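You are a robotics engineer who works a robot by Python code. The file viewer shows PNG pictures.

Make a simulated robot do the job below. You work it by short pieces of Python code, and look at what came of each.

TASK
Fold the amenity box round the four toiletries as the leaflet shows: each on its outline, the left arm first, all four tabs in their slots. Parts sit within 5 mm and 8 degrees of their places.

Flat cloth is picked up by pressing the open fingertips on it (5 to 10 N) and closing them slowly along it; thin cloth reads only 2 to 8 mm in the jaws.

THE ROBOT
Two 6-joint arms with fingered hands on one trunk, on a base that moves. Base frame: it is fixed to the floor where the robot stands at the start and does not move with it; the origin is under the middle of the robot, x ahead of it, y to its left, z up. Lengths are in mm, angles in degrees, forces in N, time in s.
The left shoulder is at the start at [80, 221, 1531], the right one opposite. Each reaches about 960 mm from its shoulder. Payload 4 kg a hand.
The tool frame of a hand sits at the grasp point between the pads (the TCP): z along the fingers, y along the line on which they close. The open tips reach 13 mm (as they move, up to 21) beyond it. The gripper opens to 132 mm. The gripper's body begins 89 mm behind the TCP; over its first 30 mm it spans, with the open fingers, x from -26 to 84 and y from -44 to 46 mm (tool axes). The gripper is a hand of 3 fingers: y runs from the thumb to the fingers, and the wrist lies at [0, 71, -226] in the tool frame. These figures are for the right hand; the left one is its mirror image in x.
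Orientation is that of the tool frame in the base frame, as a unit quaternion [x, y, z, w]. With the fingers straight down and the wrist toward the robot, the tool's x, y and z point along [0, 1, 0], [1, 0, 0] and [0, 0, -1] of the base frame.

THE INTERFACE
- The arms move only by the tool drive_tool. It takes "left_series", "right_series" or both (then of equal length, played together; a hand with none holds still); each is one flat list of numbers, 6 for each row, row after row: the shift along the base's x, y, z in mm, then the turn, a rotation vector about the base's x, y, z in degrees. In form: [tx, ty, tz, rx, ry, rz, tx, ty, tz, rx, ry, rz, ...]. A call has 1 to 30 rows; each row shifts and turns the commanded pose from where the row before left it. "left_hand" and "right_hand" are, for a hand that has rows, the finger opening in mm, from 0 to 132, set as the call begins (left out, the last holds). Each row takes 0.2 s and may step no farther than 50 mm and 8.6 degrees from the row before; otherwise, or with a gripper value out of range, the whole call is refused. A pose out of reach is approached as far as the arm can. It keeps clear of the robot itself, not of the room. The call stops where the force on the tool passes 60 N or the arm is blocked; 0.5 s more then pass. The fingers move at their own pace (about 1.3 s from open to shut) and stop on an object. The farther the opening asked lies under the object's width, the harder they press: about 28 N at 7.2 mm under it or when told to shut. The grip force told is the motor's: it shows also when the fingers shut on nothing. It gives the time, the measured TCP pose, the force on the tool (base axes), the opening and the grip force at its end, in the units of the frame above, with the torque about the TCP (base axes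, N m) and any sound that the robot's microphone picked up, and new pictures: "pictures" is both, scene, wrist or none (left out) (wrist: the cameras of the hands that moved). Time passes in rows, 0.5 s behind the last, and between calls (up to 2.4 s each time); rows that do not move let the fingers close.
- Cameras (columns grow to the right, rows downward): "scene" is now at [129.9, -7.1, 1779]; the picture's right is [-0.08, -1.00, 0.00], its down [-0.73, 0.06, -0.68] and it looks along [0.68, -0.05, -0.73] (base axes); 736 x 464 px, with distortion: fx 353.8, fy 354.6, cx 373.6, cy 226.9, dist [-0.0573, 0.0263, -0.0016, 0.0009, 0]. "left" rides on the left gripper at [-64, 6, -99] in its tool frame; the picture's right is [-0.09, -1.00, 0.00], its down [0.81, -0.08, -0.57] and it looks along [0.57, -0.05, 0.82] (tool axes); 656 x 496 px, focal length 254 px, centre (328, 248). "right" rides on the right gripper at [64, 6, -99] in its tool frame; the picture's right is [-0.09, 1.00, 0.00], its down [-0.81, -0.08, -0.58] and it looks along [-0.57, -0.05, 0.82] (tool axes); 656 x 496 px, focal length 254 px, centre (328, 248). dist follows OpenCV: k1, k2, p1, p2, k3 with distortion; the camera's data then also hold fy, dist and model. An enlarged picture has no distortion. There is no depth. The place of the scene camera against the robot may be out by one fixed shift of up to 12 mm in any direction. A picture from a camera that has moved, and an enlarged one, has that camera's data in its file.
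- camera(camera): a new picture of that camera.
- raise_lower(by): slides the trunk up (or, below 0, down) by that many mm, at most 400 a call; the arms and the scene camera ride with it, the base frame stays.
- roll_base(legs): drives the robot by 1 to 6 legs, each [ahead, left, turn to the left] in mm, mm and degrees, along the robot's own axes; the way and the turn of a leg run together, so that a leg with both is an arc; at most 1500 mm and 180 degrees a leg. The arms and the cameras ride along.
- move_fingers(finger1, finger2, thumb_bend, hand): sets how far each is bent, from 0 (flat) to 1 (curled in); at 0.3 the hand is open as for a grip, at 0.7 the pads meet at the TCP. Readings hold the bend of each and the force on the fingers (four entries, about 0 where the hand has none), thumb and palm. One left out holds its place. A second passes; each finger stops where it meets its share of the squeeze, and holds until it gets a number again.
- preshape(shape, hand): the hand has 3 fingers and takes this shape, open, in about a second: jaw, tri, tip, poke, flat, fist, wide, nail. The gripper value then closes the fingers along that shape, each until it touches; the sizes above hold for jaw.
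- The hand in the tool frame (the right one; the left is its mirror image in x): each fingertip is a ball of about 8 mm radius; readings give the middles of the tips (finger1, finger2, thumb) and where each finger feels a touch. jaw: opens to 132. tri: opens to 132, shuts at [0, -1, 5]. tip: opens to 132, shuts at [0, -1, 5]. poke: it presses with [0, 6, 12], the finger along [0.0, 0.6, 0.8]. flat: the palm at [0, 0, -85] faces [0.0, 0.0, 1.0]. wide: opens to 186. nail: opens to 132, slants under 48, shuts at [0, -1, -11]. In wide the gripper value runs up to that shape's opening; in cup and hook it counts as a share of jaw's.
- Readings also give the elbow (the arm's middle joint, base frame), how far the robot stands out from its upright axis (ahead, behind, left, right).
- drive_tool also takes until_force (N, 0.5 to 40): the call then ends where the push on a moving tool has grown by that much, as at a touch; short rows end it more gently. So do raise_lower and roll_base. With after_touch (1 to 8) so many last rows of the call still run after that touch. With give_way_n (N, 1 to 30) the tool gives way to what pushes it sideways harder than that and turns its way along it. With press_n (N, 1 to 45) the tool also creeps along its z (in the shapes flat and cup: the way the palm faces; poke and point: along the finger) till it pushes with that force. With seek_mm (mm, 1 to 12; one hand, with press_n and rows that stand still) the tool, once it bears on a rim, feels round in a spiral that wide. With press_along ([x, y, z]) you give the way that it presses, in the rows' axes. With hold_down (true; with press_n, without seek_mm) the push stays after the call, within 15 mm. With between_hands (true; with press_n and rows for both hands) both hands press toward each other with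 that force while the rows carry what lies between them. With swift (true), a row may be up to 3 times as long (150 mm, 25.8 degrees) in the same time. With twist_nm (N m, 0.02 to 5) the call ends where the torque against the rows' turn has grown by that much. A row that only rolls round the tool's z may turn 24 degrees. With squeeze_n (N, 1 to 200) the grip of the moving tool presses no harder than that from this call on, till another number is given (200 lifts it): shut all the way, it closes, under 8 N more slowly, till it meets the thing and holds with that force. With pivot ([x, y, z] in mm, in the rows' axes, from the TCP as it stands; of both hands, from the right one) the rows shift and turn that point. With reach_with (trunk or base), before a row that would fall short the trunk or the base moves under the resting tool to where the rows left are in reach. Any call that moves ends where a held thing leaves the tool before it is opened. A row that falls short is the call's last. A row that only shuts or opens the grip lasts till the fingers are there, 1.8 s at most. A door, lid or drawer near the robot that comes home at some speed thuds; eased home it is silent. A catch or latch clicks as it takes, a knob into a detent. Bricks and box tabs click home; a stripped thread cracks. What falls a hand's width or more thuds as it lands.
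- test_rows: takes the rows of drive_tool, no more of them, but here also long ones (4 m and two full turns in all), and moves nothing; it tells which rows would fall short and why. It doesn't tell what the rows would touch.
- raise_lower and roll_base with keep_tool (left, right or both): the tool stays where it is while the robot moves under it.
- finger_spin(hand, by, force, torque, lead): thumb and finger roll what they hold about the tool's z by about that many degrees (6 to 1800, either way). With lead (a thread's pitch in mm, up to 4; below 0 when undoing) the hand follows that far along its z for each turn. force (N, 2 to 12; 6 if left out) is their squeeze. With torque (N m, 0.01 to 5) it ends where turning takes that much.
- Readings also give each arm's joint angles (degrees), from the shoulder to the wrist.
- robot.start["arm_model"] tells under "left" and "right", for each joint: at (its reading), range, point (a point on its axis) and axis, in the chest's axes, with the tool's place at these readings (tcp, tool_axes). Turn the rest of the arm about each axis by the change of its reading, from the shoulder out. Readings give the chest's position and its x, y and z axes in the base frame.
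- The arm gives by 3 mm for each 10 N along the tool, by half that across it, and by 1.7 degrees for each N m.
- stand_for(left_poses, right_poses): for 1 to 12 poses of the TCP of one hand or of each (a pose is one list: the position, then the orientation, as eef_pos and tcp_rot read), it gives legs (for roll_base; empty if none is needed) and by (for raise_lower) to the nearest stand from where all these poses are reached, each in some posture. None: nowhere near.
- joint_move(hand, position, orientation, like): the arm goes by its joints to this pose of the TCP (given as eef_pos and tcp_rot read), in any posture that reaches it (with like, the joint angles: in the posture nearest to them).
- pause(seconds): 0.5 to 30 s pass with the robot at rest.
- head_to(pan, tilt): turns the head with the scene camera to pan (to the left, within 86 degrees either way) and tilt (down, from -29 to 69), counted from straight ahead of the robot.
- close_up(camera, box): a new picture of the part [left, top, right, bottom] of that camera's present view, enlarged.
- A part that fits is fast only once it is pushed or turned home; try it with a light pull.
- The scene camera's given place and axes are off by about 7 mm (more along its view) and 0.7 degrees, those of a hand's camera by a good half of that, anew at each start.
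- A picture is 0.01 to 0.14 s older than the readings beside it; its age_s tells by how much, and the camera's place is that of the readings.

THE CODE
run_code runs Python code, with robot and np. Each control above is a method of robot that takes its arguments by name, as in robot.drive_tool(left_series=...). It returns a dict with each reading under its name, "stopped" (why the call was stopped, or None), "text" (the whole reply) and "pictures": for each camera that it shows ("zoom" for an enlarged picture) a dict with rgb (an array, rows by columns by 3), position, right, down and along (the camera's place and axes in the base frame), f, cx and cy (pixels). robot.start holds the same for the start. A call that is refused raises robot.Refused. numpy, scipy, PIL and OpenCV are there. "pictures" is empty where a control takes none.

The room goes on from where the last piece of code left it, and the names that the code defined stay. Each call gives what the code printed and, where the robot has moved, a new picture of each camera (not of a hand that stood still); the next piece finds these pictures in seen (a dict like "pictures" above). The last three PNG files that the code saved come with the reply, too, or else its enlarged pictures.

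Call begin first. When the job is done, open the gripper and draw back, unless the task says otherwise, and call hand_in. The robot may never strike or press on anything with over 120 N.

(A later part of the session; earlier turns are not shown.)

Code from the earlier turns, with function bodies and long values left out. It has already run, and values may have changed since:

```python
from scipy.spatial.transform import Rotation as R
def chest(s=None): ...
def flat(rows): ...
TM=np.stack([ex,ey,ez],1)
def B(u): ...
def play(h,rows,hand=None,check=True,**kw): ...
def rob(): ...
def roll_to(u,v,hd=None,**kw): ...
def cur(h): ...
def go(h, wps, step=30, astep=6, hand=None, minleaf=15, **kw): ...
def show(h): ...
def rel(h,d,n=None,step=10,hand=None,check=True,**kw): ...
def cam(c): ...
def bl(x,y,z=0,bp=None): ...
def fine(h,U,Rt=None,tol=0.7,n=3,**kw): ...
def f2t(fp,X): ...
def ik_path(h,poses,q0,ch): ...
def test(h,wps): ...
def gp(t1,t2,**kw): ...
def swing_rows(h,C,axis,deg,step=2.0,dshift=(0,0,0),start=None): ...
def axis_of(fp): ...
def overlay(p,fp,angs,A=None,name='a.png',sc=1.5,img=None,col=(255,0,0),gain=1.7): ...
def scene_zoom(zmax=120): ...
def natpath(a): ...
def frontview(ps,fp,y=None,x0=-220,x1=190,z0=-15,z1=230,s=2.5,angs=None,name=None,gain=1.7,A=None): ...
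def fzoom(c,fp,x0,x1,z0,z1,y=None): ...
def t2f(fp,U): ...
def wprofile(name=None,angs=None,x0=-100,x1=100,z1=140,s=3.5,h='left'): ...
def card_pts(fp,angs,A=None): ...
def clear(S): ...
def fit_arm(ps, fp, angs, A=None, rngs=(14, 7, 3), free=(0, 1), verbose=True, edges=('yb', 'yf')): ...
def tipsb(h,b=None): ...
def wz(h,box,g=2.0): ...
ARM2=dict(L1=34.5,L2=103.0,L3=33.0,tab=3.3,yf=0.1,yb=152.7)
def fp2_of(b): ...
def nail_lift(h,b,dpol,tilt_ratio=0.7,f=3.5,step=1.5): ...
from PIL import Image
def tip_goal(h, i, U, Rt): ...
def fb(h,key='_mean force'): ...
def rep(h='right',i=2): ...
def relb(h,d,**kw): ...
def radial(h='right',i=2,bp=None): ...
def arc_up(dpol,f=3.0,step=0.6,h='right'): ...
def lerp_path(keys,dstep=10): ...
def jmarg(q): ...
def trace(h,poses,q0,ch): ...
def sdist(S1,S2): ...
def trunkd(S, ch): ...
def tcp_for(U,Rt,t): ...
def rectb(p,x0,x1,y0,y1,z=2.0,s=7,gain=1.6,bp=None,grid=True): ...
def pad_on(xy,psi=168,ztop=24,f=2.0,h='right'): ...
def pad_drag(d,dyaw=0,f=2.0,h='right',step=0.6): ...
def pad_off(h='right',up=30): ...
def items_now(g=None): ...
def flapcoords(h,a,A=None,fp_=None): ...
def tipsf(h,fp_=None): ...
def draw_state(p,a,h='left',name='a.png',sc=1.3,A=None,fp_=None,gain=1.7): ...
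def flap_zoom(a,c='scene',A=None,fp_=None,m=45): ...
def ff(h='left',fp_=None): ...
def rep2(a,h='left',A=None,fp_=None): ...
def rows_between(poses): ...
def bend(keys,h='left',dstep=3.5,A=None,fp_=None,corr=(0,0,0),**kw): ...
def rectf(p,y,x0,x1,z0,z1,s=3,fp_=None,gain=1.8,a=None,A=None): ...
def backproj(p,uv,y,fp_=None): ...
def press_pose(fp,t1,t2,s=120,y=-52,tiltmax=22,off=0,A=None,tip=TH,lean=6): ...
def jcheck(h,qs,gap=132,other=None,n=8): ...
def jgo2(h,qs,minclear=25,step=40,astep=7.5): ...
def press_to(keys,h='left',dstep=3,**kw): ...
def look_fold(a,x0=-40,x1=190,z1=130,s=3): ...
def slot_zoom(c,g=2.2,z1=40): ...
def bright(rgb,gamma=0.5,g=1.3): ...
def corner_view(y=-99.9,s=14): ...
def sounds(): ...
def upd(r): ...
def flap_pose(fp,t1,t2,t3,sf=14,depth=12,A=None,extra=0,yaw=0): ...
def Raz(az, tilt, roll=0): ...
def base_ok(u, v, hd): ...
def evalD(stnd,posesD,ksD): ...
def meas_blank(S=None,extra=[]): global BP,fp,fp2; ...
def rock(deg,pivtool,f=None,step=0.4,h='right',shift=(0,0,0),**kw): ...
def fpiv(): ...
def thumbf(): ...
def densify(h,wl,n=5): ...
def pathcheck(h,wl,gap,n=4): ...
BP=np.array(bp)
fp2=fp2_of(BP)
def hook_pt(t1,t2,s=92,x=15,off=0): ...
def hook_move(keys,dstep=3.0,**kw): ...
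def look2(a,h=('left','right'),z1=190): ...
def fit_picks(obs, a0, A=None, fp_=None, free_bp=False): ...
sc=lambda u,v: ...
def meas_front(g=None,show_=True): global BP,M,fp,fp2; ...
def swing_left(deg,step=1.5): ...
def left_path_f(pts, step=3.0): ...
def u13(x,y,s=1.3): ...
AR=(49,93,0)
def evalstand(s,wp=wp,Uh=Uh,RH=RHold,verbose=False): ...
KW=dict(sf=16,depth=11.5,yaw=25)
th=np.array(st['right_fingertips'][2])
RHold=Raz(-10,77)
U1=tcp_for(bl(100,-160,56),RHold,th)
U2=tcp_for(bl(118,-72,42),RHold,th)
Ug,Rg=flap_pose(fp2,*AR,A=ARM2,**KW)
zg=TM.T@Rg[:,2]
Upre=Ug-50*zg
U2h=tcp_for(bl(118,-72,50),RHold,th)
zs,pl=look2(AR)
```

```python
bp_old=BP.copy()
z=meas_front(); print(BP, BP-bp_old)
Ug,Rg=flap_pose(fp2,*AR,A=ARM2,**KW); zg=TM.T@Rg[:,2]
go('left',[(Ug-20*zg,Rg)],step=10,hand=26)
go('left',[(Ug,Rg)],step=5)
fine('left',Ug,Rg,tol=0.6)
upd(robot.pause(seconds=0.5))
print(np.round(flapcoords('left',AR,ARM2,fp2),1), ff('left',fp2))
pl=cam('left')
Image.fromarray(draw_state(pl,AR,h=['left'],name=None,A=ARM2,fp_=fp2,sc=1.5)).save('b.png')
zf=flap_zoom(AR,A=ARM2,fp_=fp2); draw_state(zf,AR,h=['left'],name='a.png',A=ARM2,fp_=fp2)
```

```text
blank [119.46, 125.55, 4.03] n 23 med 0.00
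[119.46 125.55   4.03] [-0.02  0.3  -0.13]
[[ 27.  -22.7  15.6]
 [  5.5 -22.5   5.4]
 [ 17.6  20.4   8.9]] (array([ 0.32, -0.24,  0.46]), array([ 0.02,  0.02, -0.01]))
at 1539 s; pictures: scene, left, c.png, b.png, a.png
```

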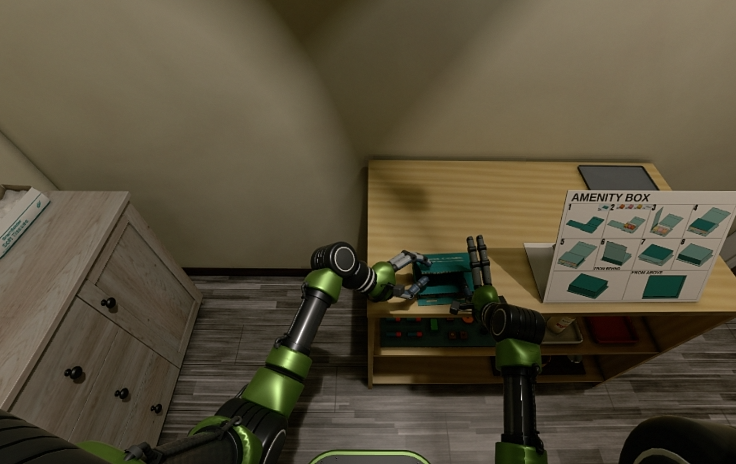

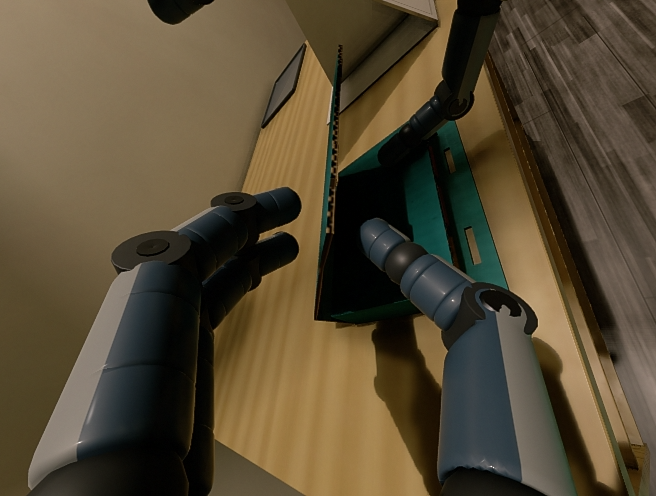

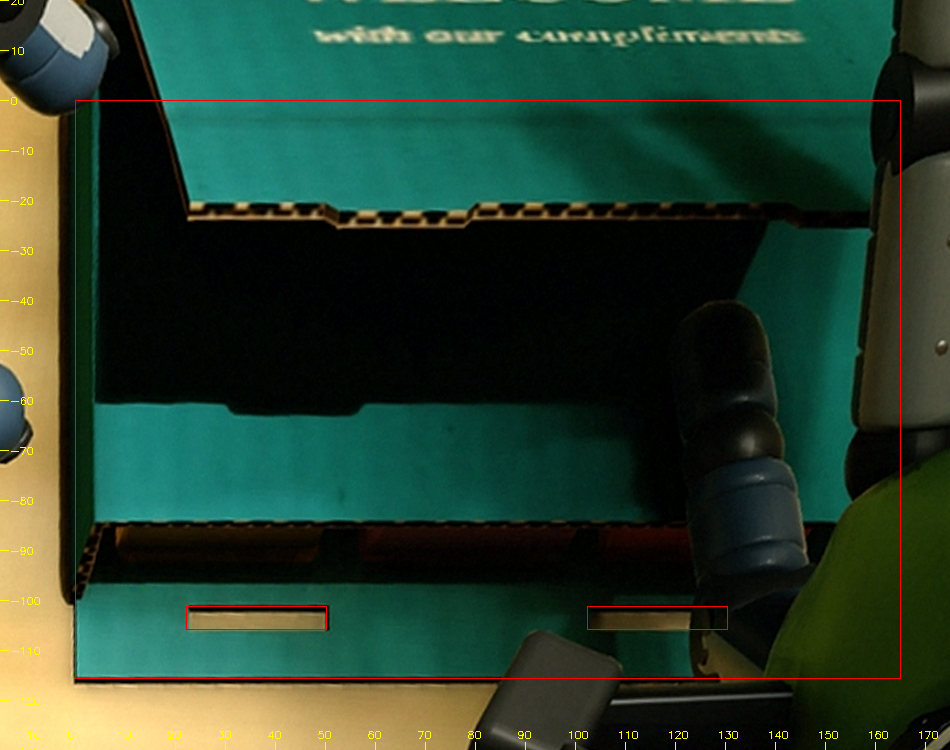

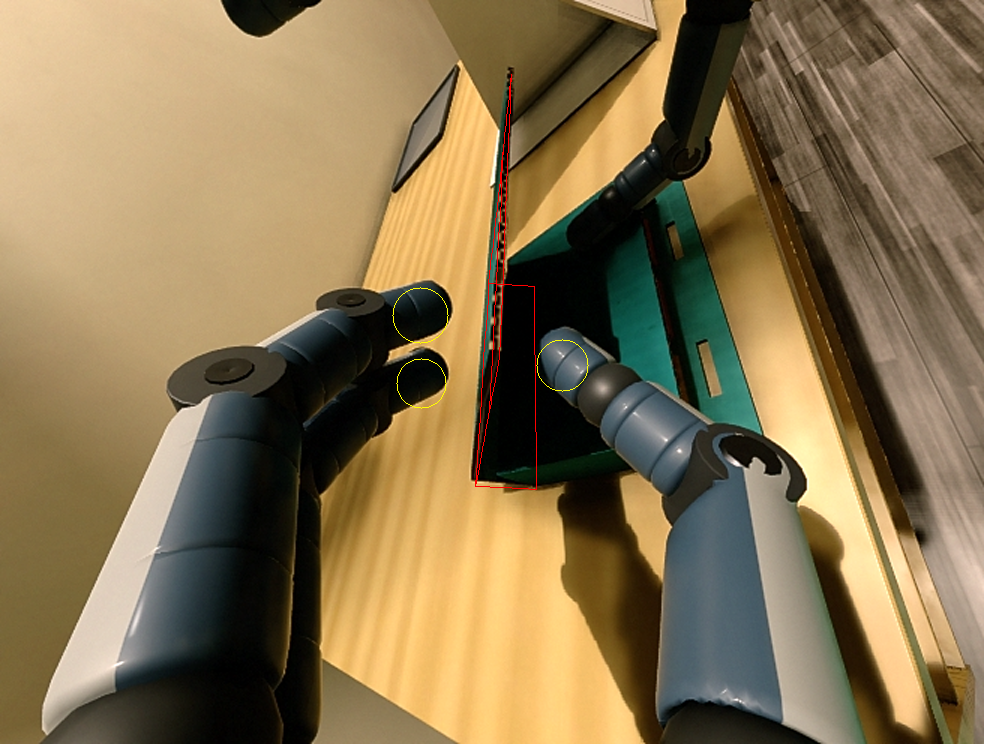

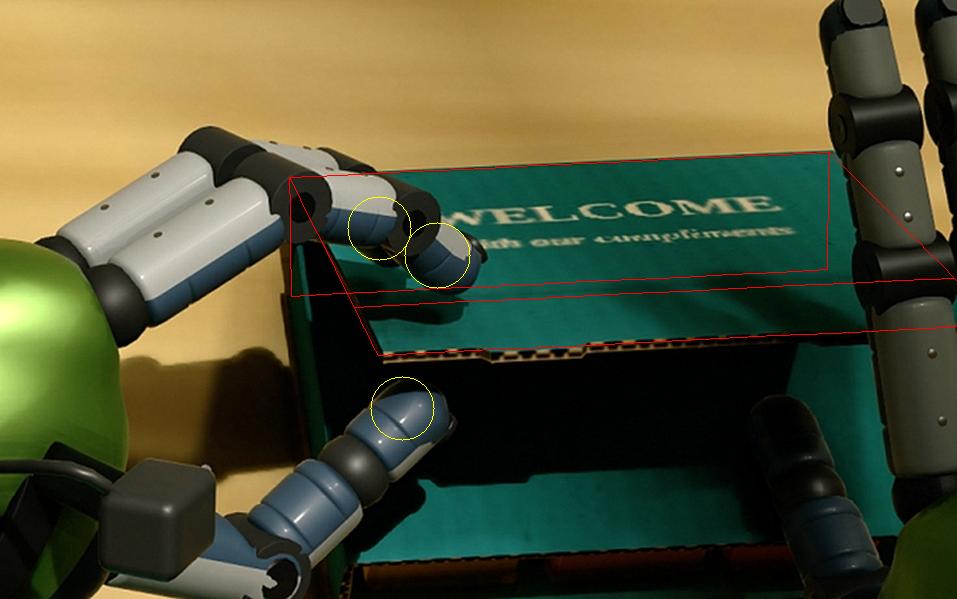

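```python
KW=dict(sf=16,depth=13,yaw=25)
relb('left',(1.5,0,0),n=1)
upd(robot.drive_tool(left_series=[0]*6*5,left_hand=8,squeeze_n=26))
upd(robot.drive_tool(left_series=[0]*6*6,left_hand=0))
upd(robot.pause(seconds=0.7)); rep2(AR,'left',ARM2,fp2); print(np.round(flapcoords('left',AR,ARM2,fp2),1)); rep('right')
zf=flap_zoom(AR,A=ARM2,fp_=fp2); draw_state(zf,AR,h=['left'],name='a.png',A=ARM2,fp_=fp2)
```

```text
[49 93  0] Ft -1.1 Fn -0.8 Fy 2.5 T [0.01 0.02 0.05] ff [11.5, 11.4, 0.0, 0.1, 22.6, 0.0] tips [[-12.3, 6.7, 5.3], [12.1, 6.1, 5.7], [0.0, -7.0, 3.5]] gap 1.3
[[26.7 -7.8 18.7]
 [ 4.4 -7.2  8.8]
 [16.3  5.9 12. ]]
tip [113.9, -71.5, 42.8] F [-1.38, -4.47, 12.32] ff [0.1, 0.0, 0.0, 0.1, 12.3, 0.0] touch [None, None, [0.4, -59.0, 7.4]] tiptool [0.3, -50.4, 4.6]
at 1545 s; pictures: scene, left, a.png
```

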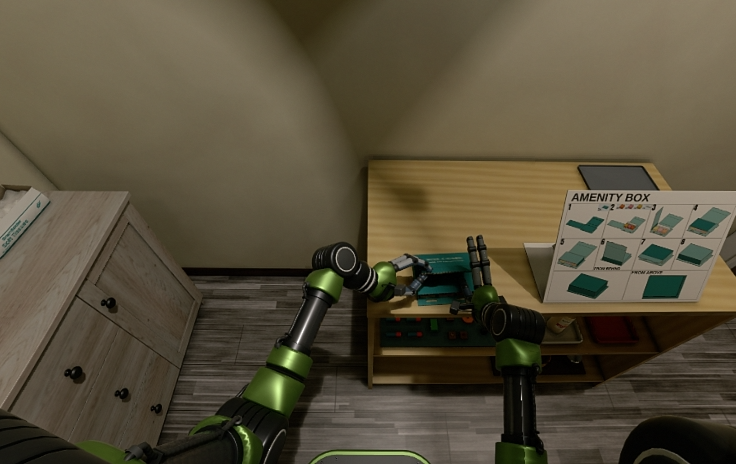

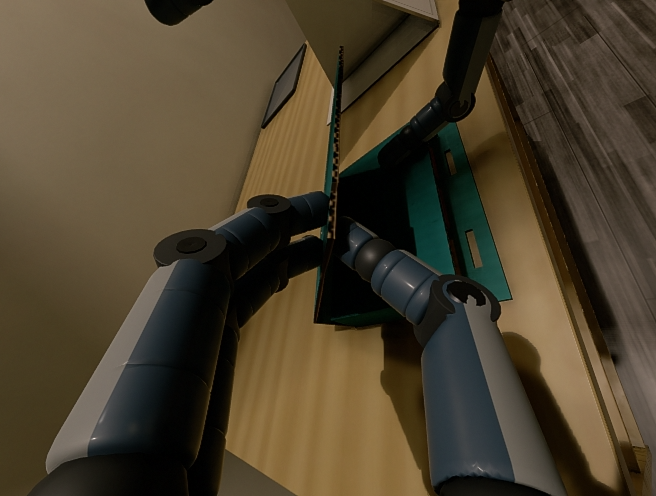

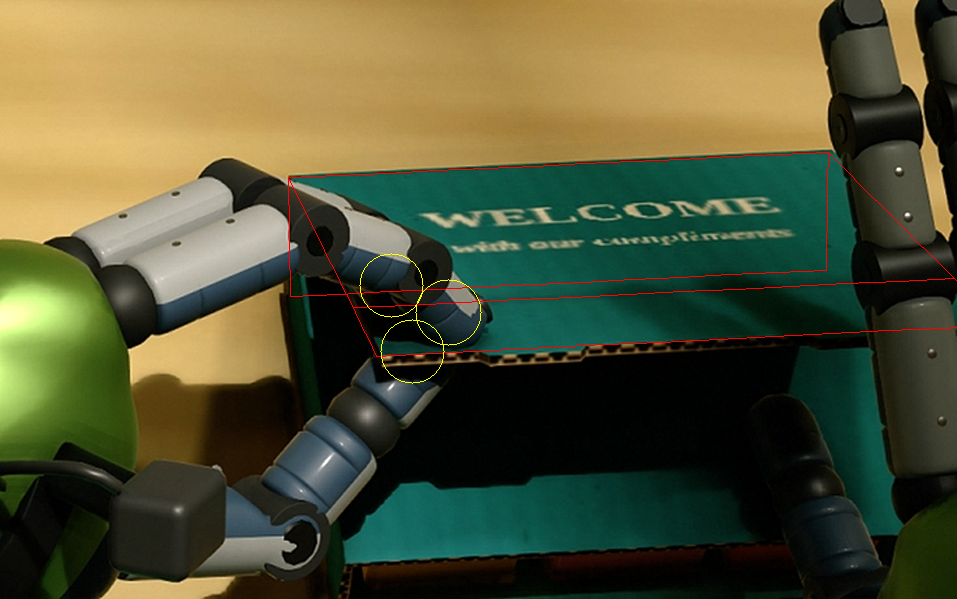

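```python
BK=dict(A=ARM2,fp_=fp2,**KW)
bend([(49,93,0),(58,85,0)],dstep=3,corr=(0,0.8,0),**BK); rep('right')
bend([(58,85,0),(67,77,0)],dstep=3,**BK); rep('right')
zs,pl=look2((67,77,0))
```

```text
[58 85  0] Ft -3.3 Fn -0.1 Fy -1.3 T [ 0.01 -0.02  0.1 ] ff [12.2, 11.3, 0.0, 0.0, 23.8, 0.0] tips [[-12.3, 7.0, 3.7], [12.3, 6.8, 3.9], [0.0, -7.0, 3.5]] gap 1.5
    [[27.4, -9.2, 17.9], [5.1, -8.8, 7.5], [16.4, 4.9, 12.4]]
tip [112.9, -71.2, 43.0] F [-1.36, -4.42, 12.54] ff [0.0, 0.1, 0.1, 0.0, 12.0, 0.0] touch [None, None, [0.0, -58.7, 7.8]] tiptool [0.3, -50.4, 4.6]
[67 77  0] Ft -4.9 Fn 0.3 Fy -0.0 T [-0.04 -0.03  0.1 ] ff [12.3, 11.1, 0.0, 0.0, 23.7, 0.0] tips [[-11.6, 6.5, 4.7], [12.0, 6.4, 4.3], [0.0, -7.0, 3.5]] gap 1.3
    [[25.0, -7.5, 19.0], [3.9, -7.3, 8.5], [15.1, 6.0, 13.0]]
tip [113.1, -71.6, 43.0] F [-1.34, -5.17, 12.69] ff [0.0, 0.0, 0.0, 0.1, 12.6, 0.0] touch [None, None, [0.6, -58.3, 7.3]] tiptool [0.3, -50.4, 4.6]
at 1549 s; pictures: scene, left, a.png, b.png
```

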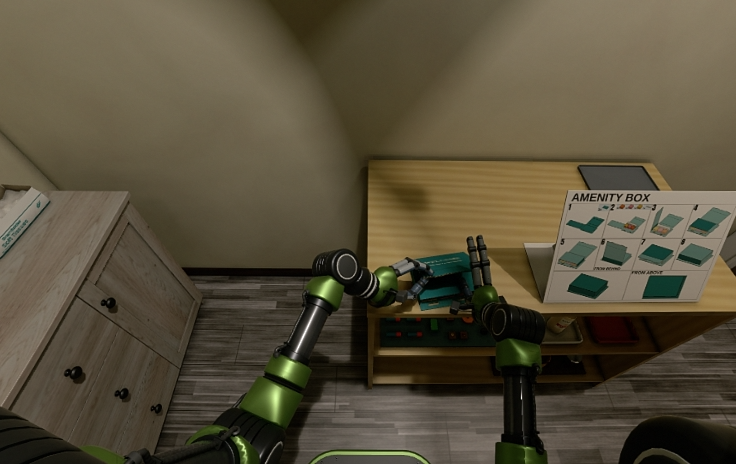

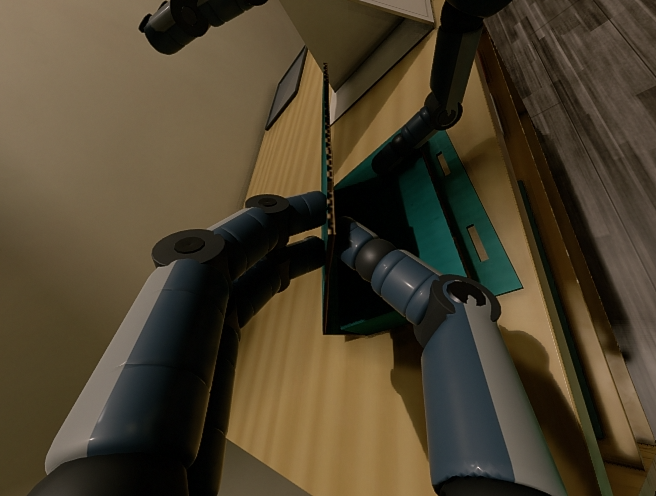

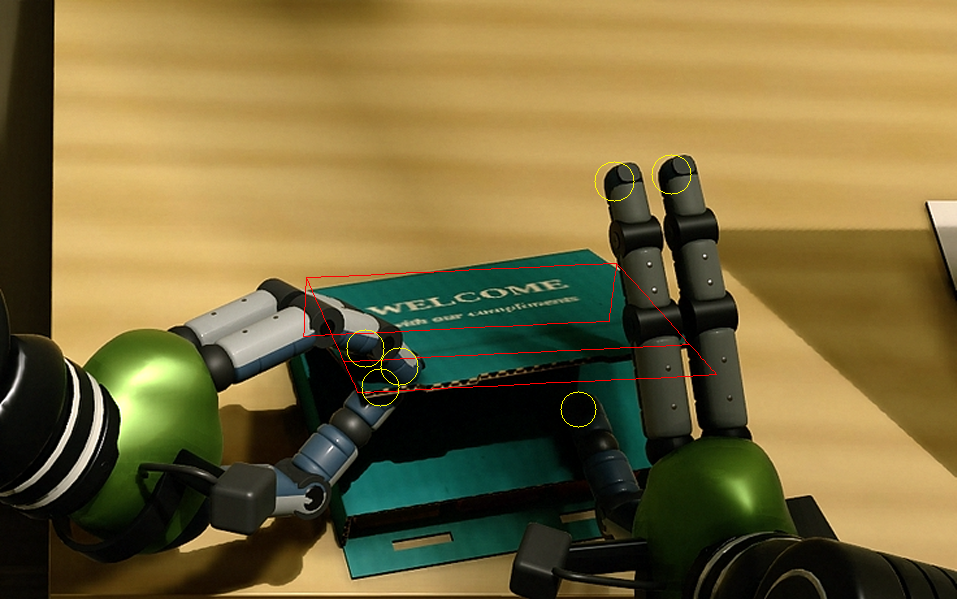

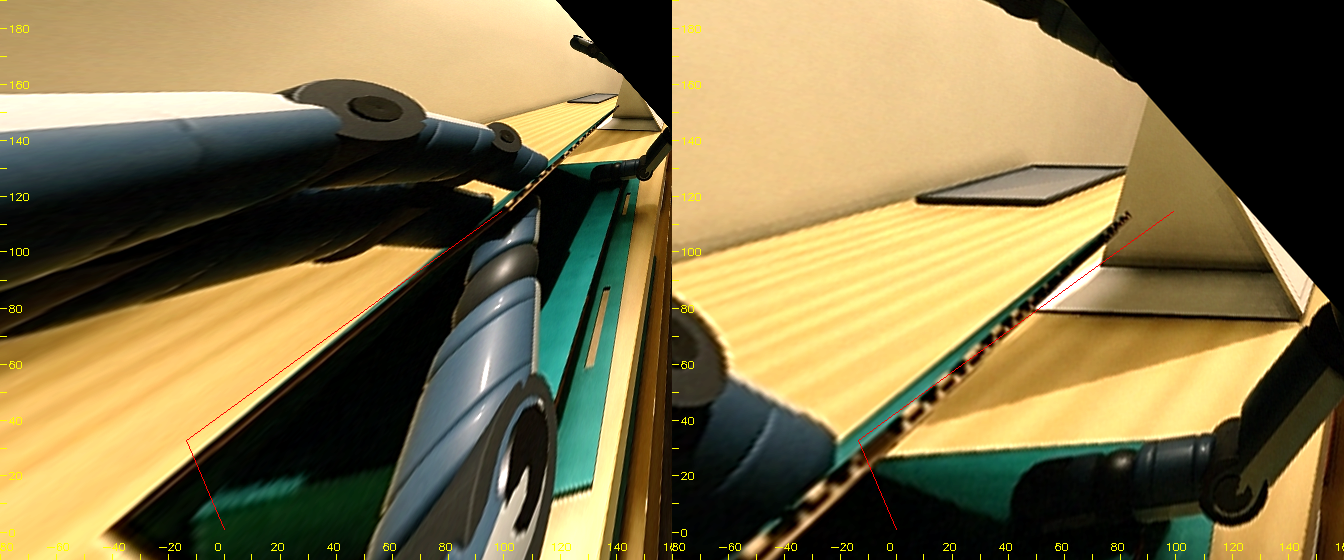

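```python
fp2_0=fp2.copy(); BP0=BP.copy()
bend([(67,77,0),(58,85,0)],dstep=3,**BK); rep('right')
bend([(58,85,0),(49,93,0)],dstep=3,**BK); rep('right')
z=meas_front(g=BP0+np.array([0,-3,2])); print(BP)
zs,pl=look2(AR)
```

```text
[58 85  0] Ft 0.2 Fn 0.6 Fy -0.4 T [-0.02 -0.06  0.09] ff [13.1, 11.2, 0.0, 0.0, 24.6, 0.0] tips [[-11.8, 7.4, 4.5], [12.0, 6.4, 4.3], [0.0, -7.0, 3.5]] gap 1.8
    [[28.0, -9.0, 17.3], [6.6, -8.1, 6.9], [17.6, 5.4, 11.4]]
tip [113.4, -71.1, 43.1] F [-1.1, -3.5, 12.81] ff [0.0, 0.0, 0.1, 0.0, 12.7, 0.0] touch [None, None, [-0.5, -59.1, 7.9]] tiptool [0.2, -50.0, 4.4]
[49 93  0] Ft 2.7 Fn 0.1 Fy -0.1 T [ 0.01 -0.09  0.09] ff [13.5, 11.0, 0.1, 0.1, 24.4, 0.0] tips [[-11.8, 7.4, 4.5], [12.0, 6.4, 4.3], [0.0, -7.0, 3.5]] gap 1.5
    [[30.1, -8.4, 18.0], [8.7, -7.5, 7.6], [19.8, 6.0, 12.0]]
tip [113.2, -70.8, 43.1] F [-1.08, -2.88, 12.29] ff [0.1, 0.0, 0.0, 0.0, 12.3, 0.0] touch [None, None, [-0.2, -58.4, 7.0]] tiptool [0.2, -50.0, 4.4]
blank [112.67, 113.18, 10.01] n 22 med 0.00
[112.67 113.18  10.01]
at 1554 s; pictures: scene, left, c.png, a.png, b.png
```

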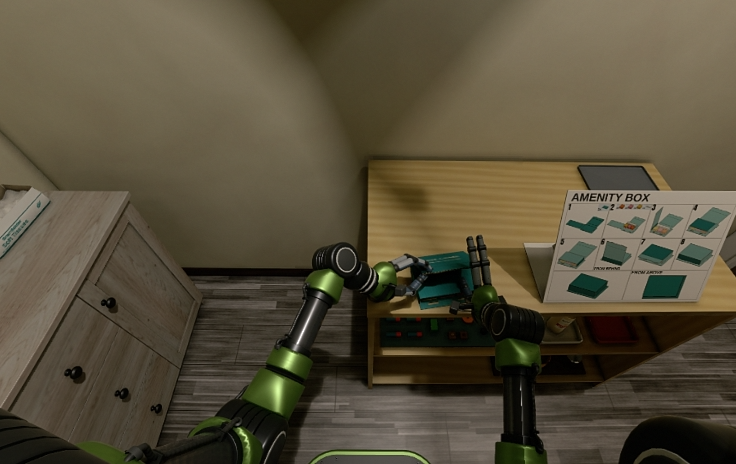

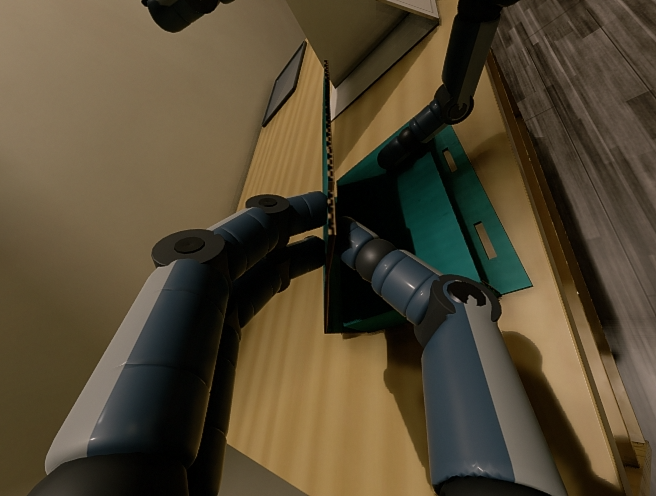

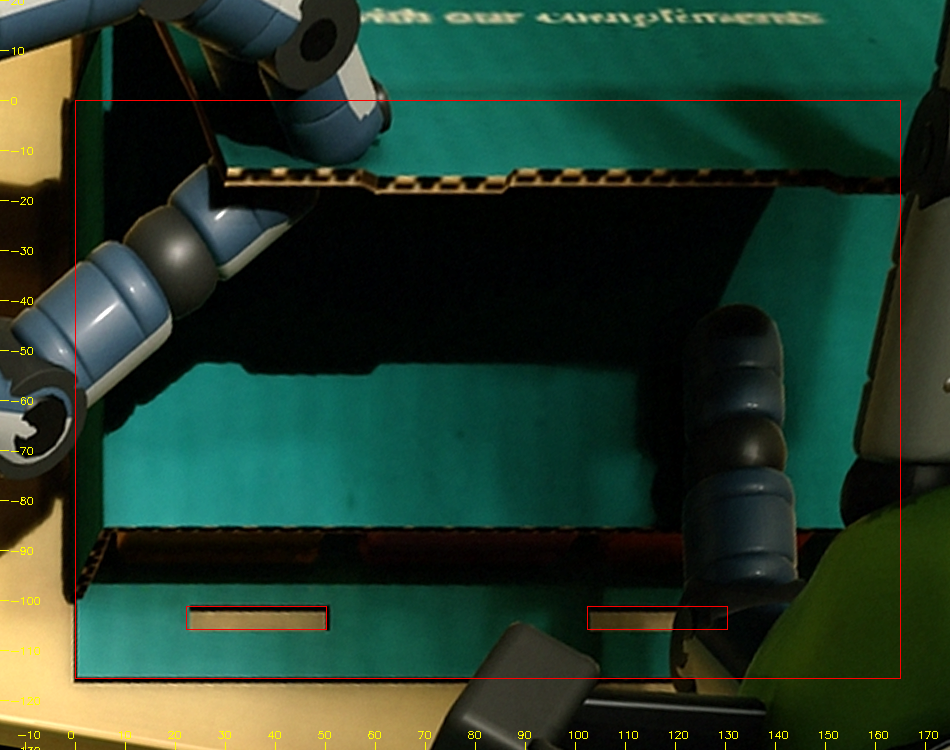

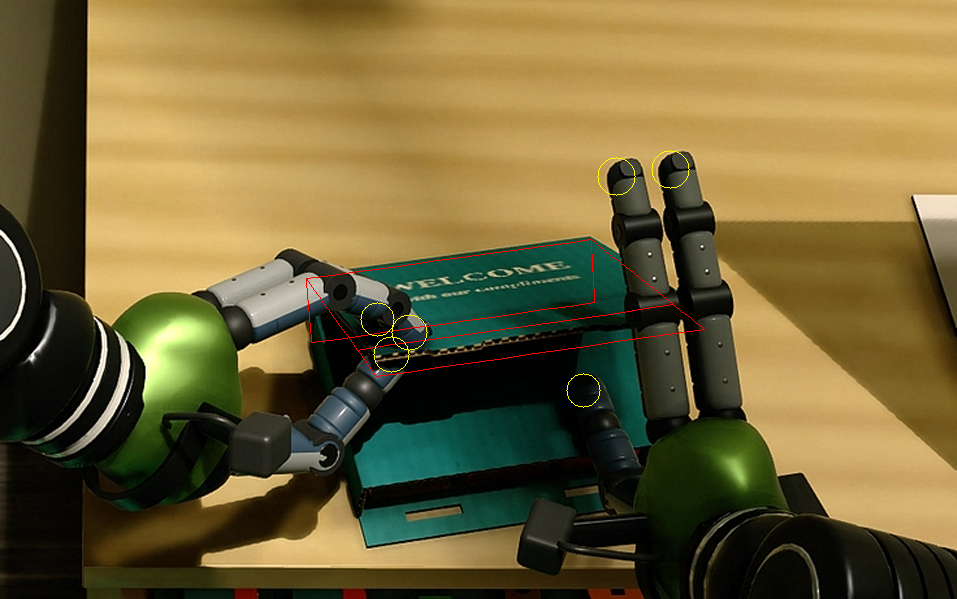

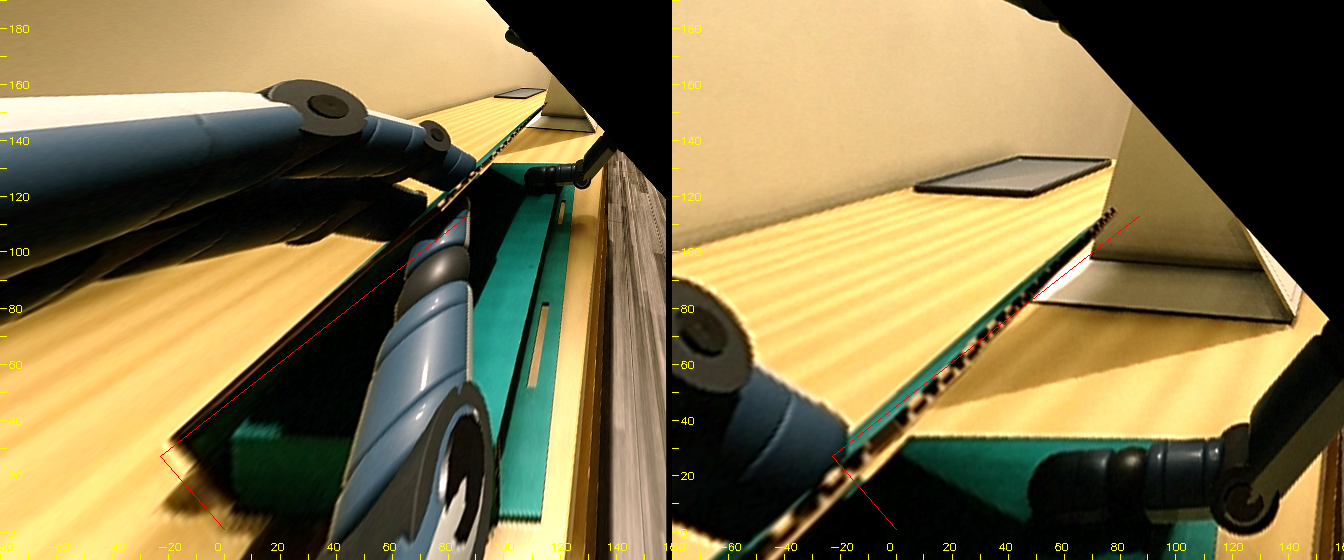

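```python
play('right',[np.zeros(6)]*10,press_n=4,press_along=[0,0,-1],hold_down=True,check=False)
upd(robot.pause(seconds=0.7)); rep('right'); rep2(AR,'left',ARM2,fp2)
z=meas_front(g=BP+np.array([2,4,-2])); print(BP)
```

```text
tip [115.4, -70.8, 42.3] F [-0.48, 1.61, 4.67] ff [0.0, 0.1, 0.0, 0.1, 4.6, 0.1] touch [None, None, [-0.3, -63.7, 6.4]] tiptool [0.4, -53.4, 4.5]
[49 93  0] Ft 0.8 Fn -0.3 Fy -0.7 T [-0.01 -0.02  0.1 ] ff [13.4, 10.9, 0.0, 0.1, 24.0, 0.1] tips [[-11.8, 7.4, 4.5], [12.0, 6.4, 4.3], [0.0, -7.0, 3.5]] gap 1.4
blank [113.56, 115.35, 9.24] n 22 med 0.00
[113.56 115.35   9.24]
at 1557 s; pictures: scene, right, c.png
```

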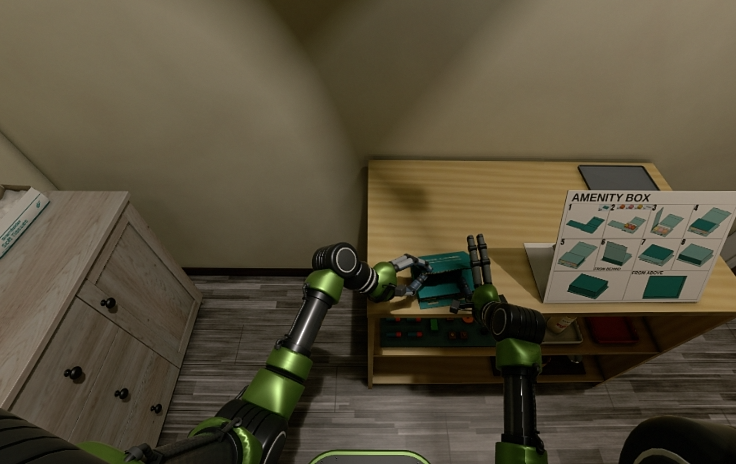

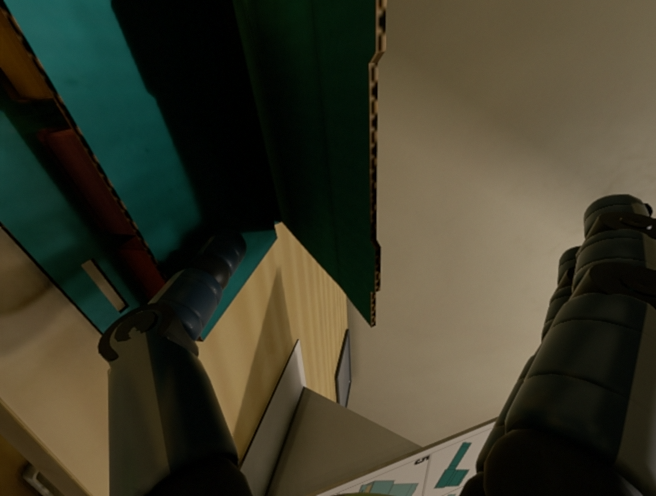

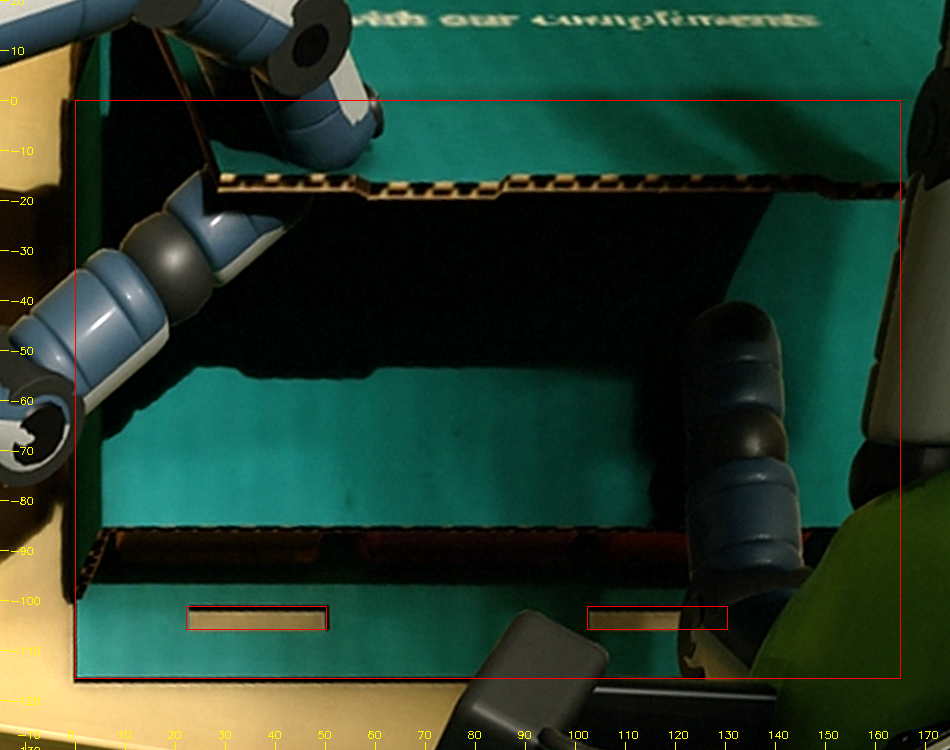

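```python
def rigid_rows(h,c,dyaw,d,n):
    U0,R0=cur(h); ps=[]
    for t in np.linspace(0,1,n+1):
        Q=R.from_euler('z',dyaw*t,degrees=True).as_matrix()
        ps.append((c+Q@(U0-c)+np.array(d)*t,Q@R0))
    return rows_between(ps)
c=bl(*tipsb('right')[2])
play('left',rigid_rows('left',c,-6,(0,0,0),12))
upd(robot.pause(seconds=0.7)); rep('right'); rep2(AR,'left',ARM2,fp2)
z=meas_front(g=BP+np.array([4,6,-4])); print(BP)
zs,pl=look2(AR)
```

```text
tip [115.0, -70.1, 42.6] F [-0.45, 0.92, 4.29] ff [0.0, 0.1, 0.1, 0.0, 4.3, 0.0] touch [None, None, [-0.1, -65.0, 7.8]] tiptool [0.4, -54.8, 5.2]
[49 93  0] Ft 1.7 Fn -0.2 Fy -0.3 T [-0.01 -0.08  0.08] ff [13.3, 11.0, 0.0, 0.0, 23.9, 0.0] tips [[-11.8, 7.4, 4.5], [12.0, 6.4, 4.3], [0.0, -7.0, 3.5]] gap 1.5
blank [119.27, 127.9, 3.36] n 24 med 0.00
[119.27 127.9    3.36]
at 1560 s; pictures: scene, left, c.png, a.png, b.png
```

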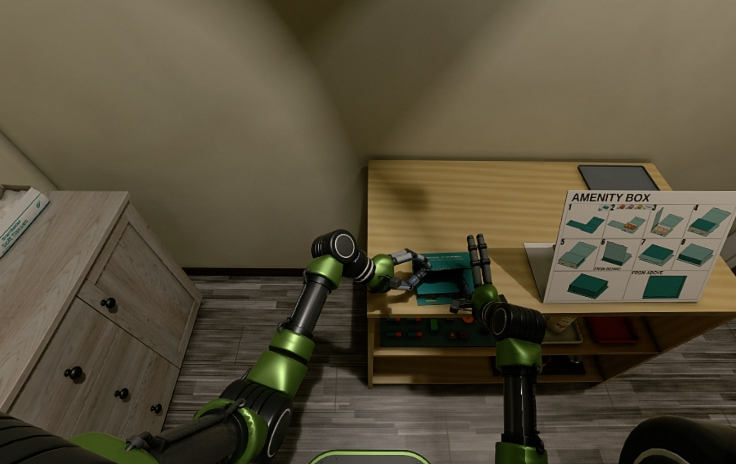

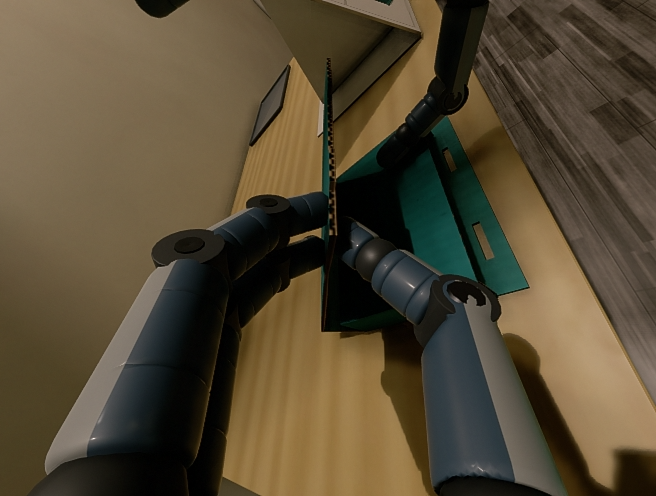

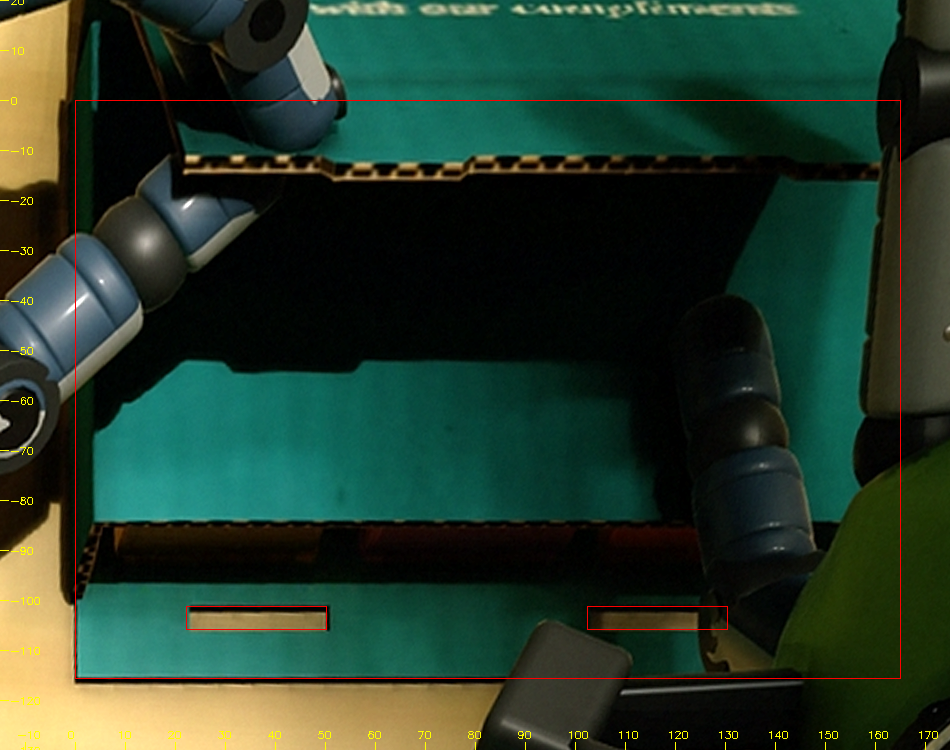

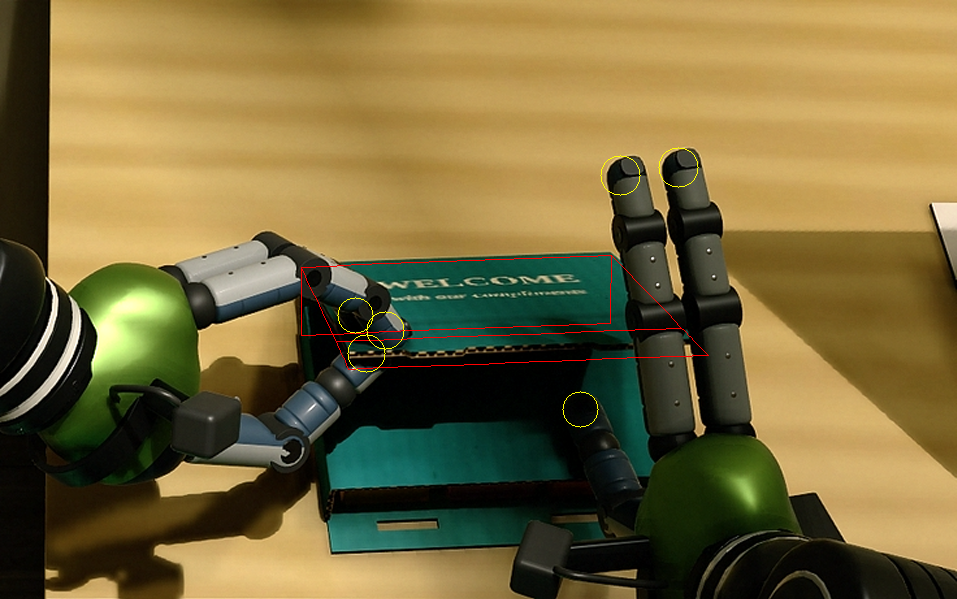

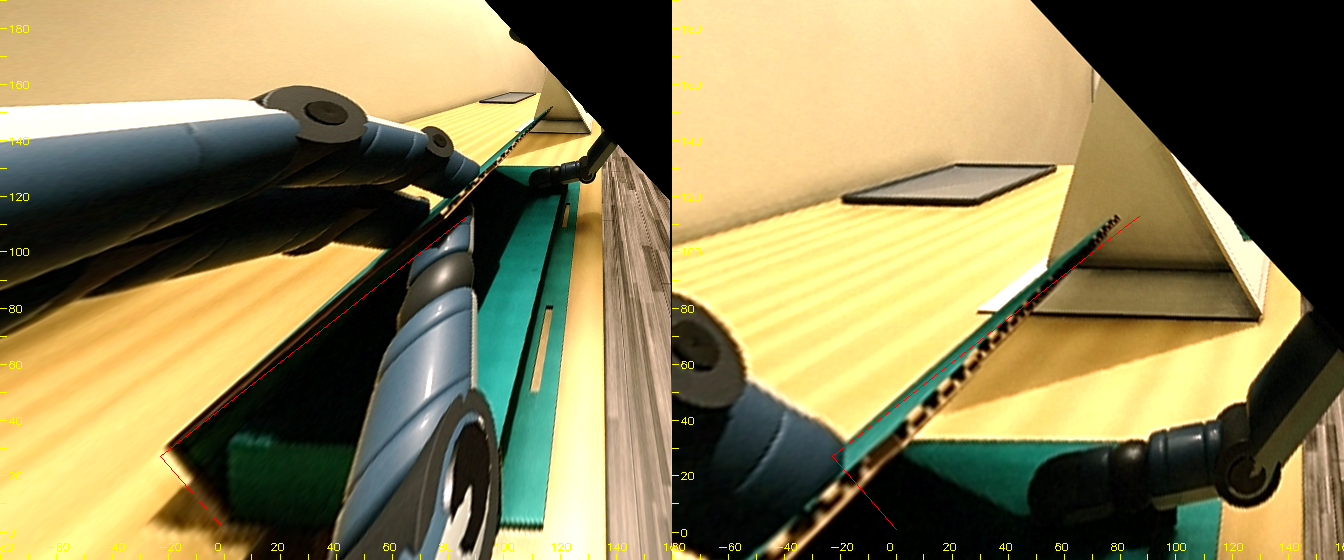

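```python
row=np.r_[TM@np.array([0,1.0,0]),0,0,0]
r=upd(robot.drive_tool(left_series=flat([row]*17),right_series=flat([row]*17))); print(r['stopped'])
upd(robot.pause(seconds=0.7)); rep('right'); rep2(AR,'left',ARM2,fp2)
z=meas_front(g=BP+np.array([0,16,0])); print(BP)
zs,pl=look2((46,93,3))
```

```text
None
tip [114.9, -54.4, 42.3] F [0.87, -2.49, 5.62] ff [0.0, 0.2, 0.1, 0.1, 5.6, 0.0] touch [None, None, [0.6, -63.4, 7.3]] tiptool [-0.5, -55.2, 5.5]
[49 93  0] Ft 1.1 Fn -0.1 Fy -1.2 T [ 0.03 -0.06 -0.05] ff [14.2, 10.7, 0.0, 0.0, 24.6, 0.0] tips [[-11.8, 5.5, 3.9], [11.8, 7.5, 3.5], [0.0, -7.0, 3.5]] gap 1.4
blank [125.72, 146.66, -1.5] n 24 med 0.00
[125.72 146.66  -1.5 ]
at 1565 s; pictures: scene, right, left, c.png, a.png, b.png
```

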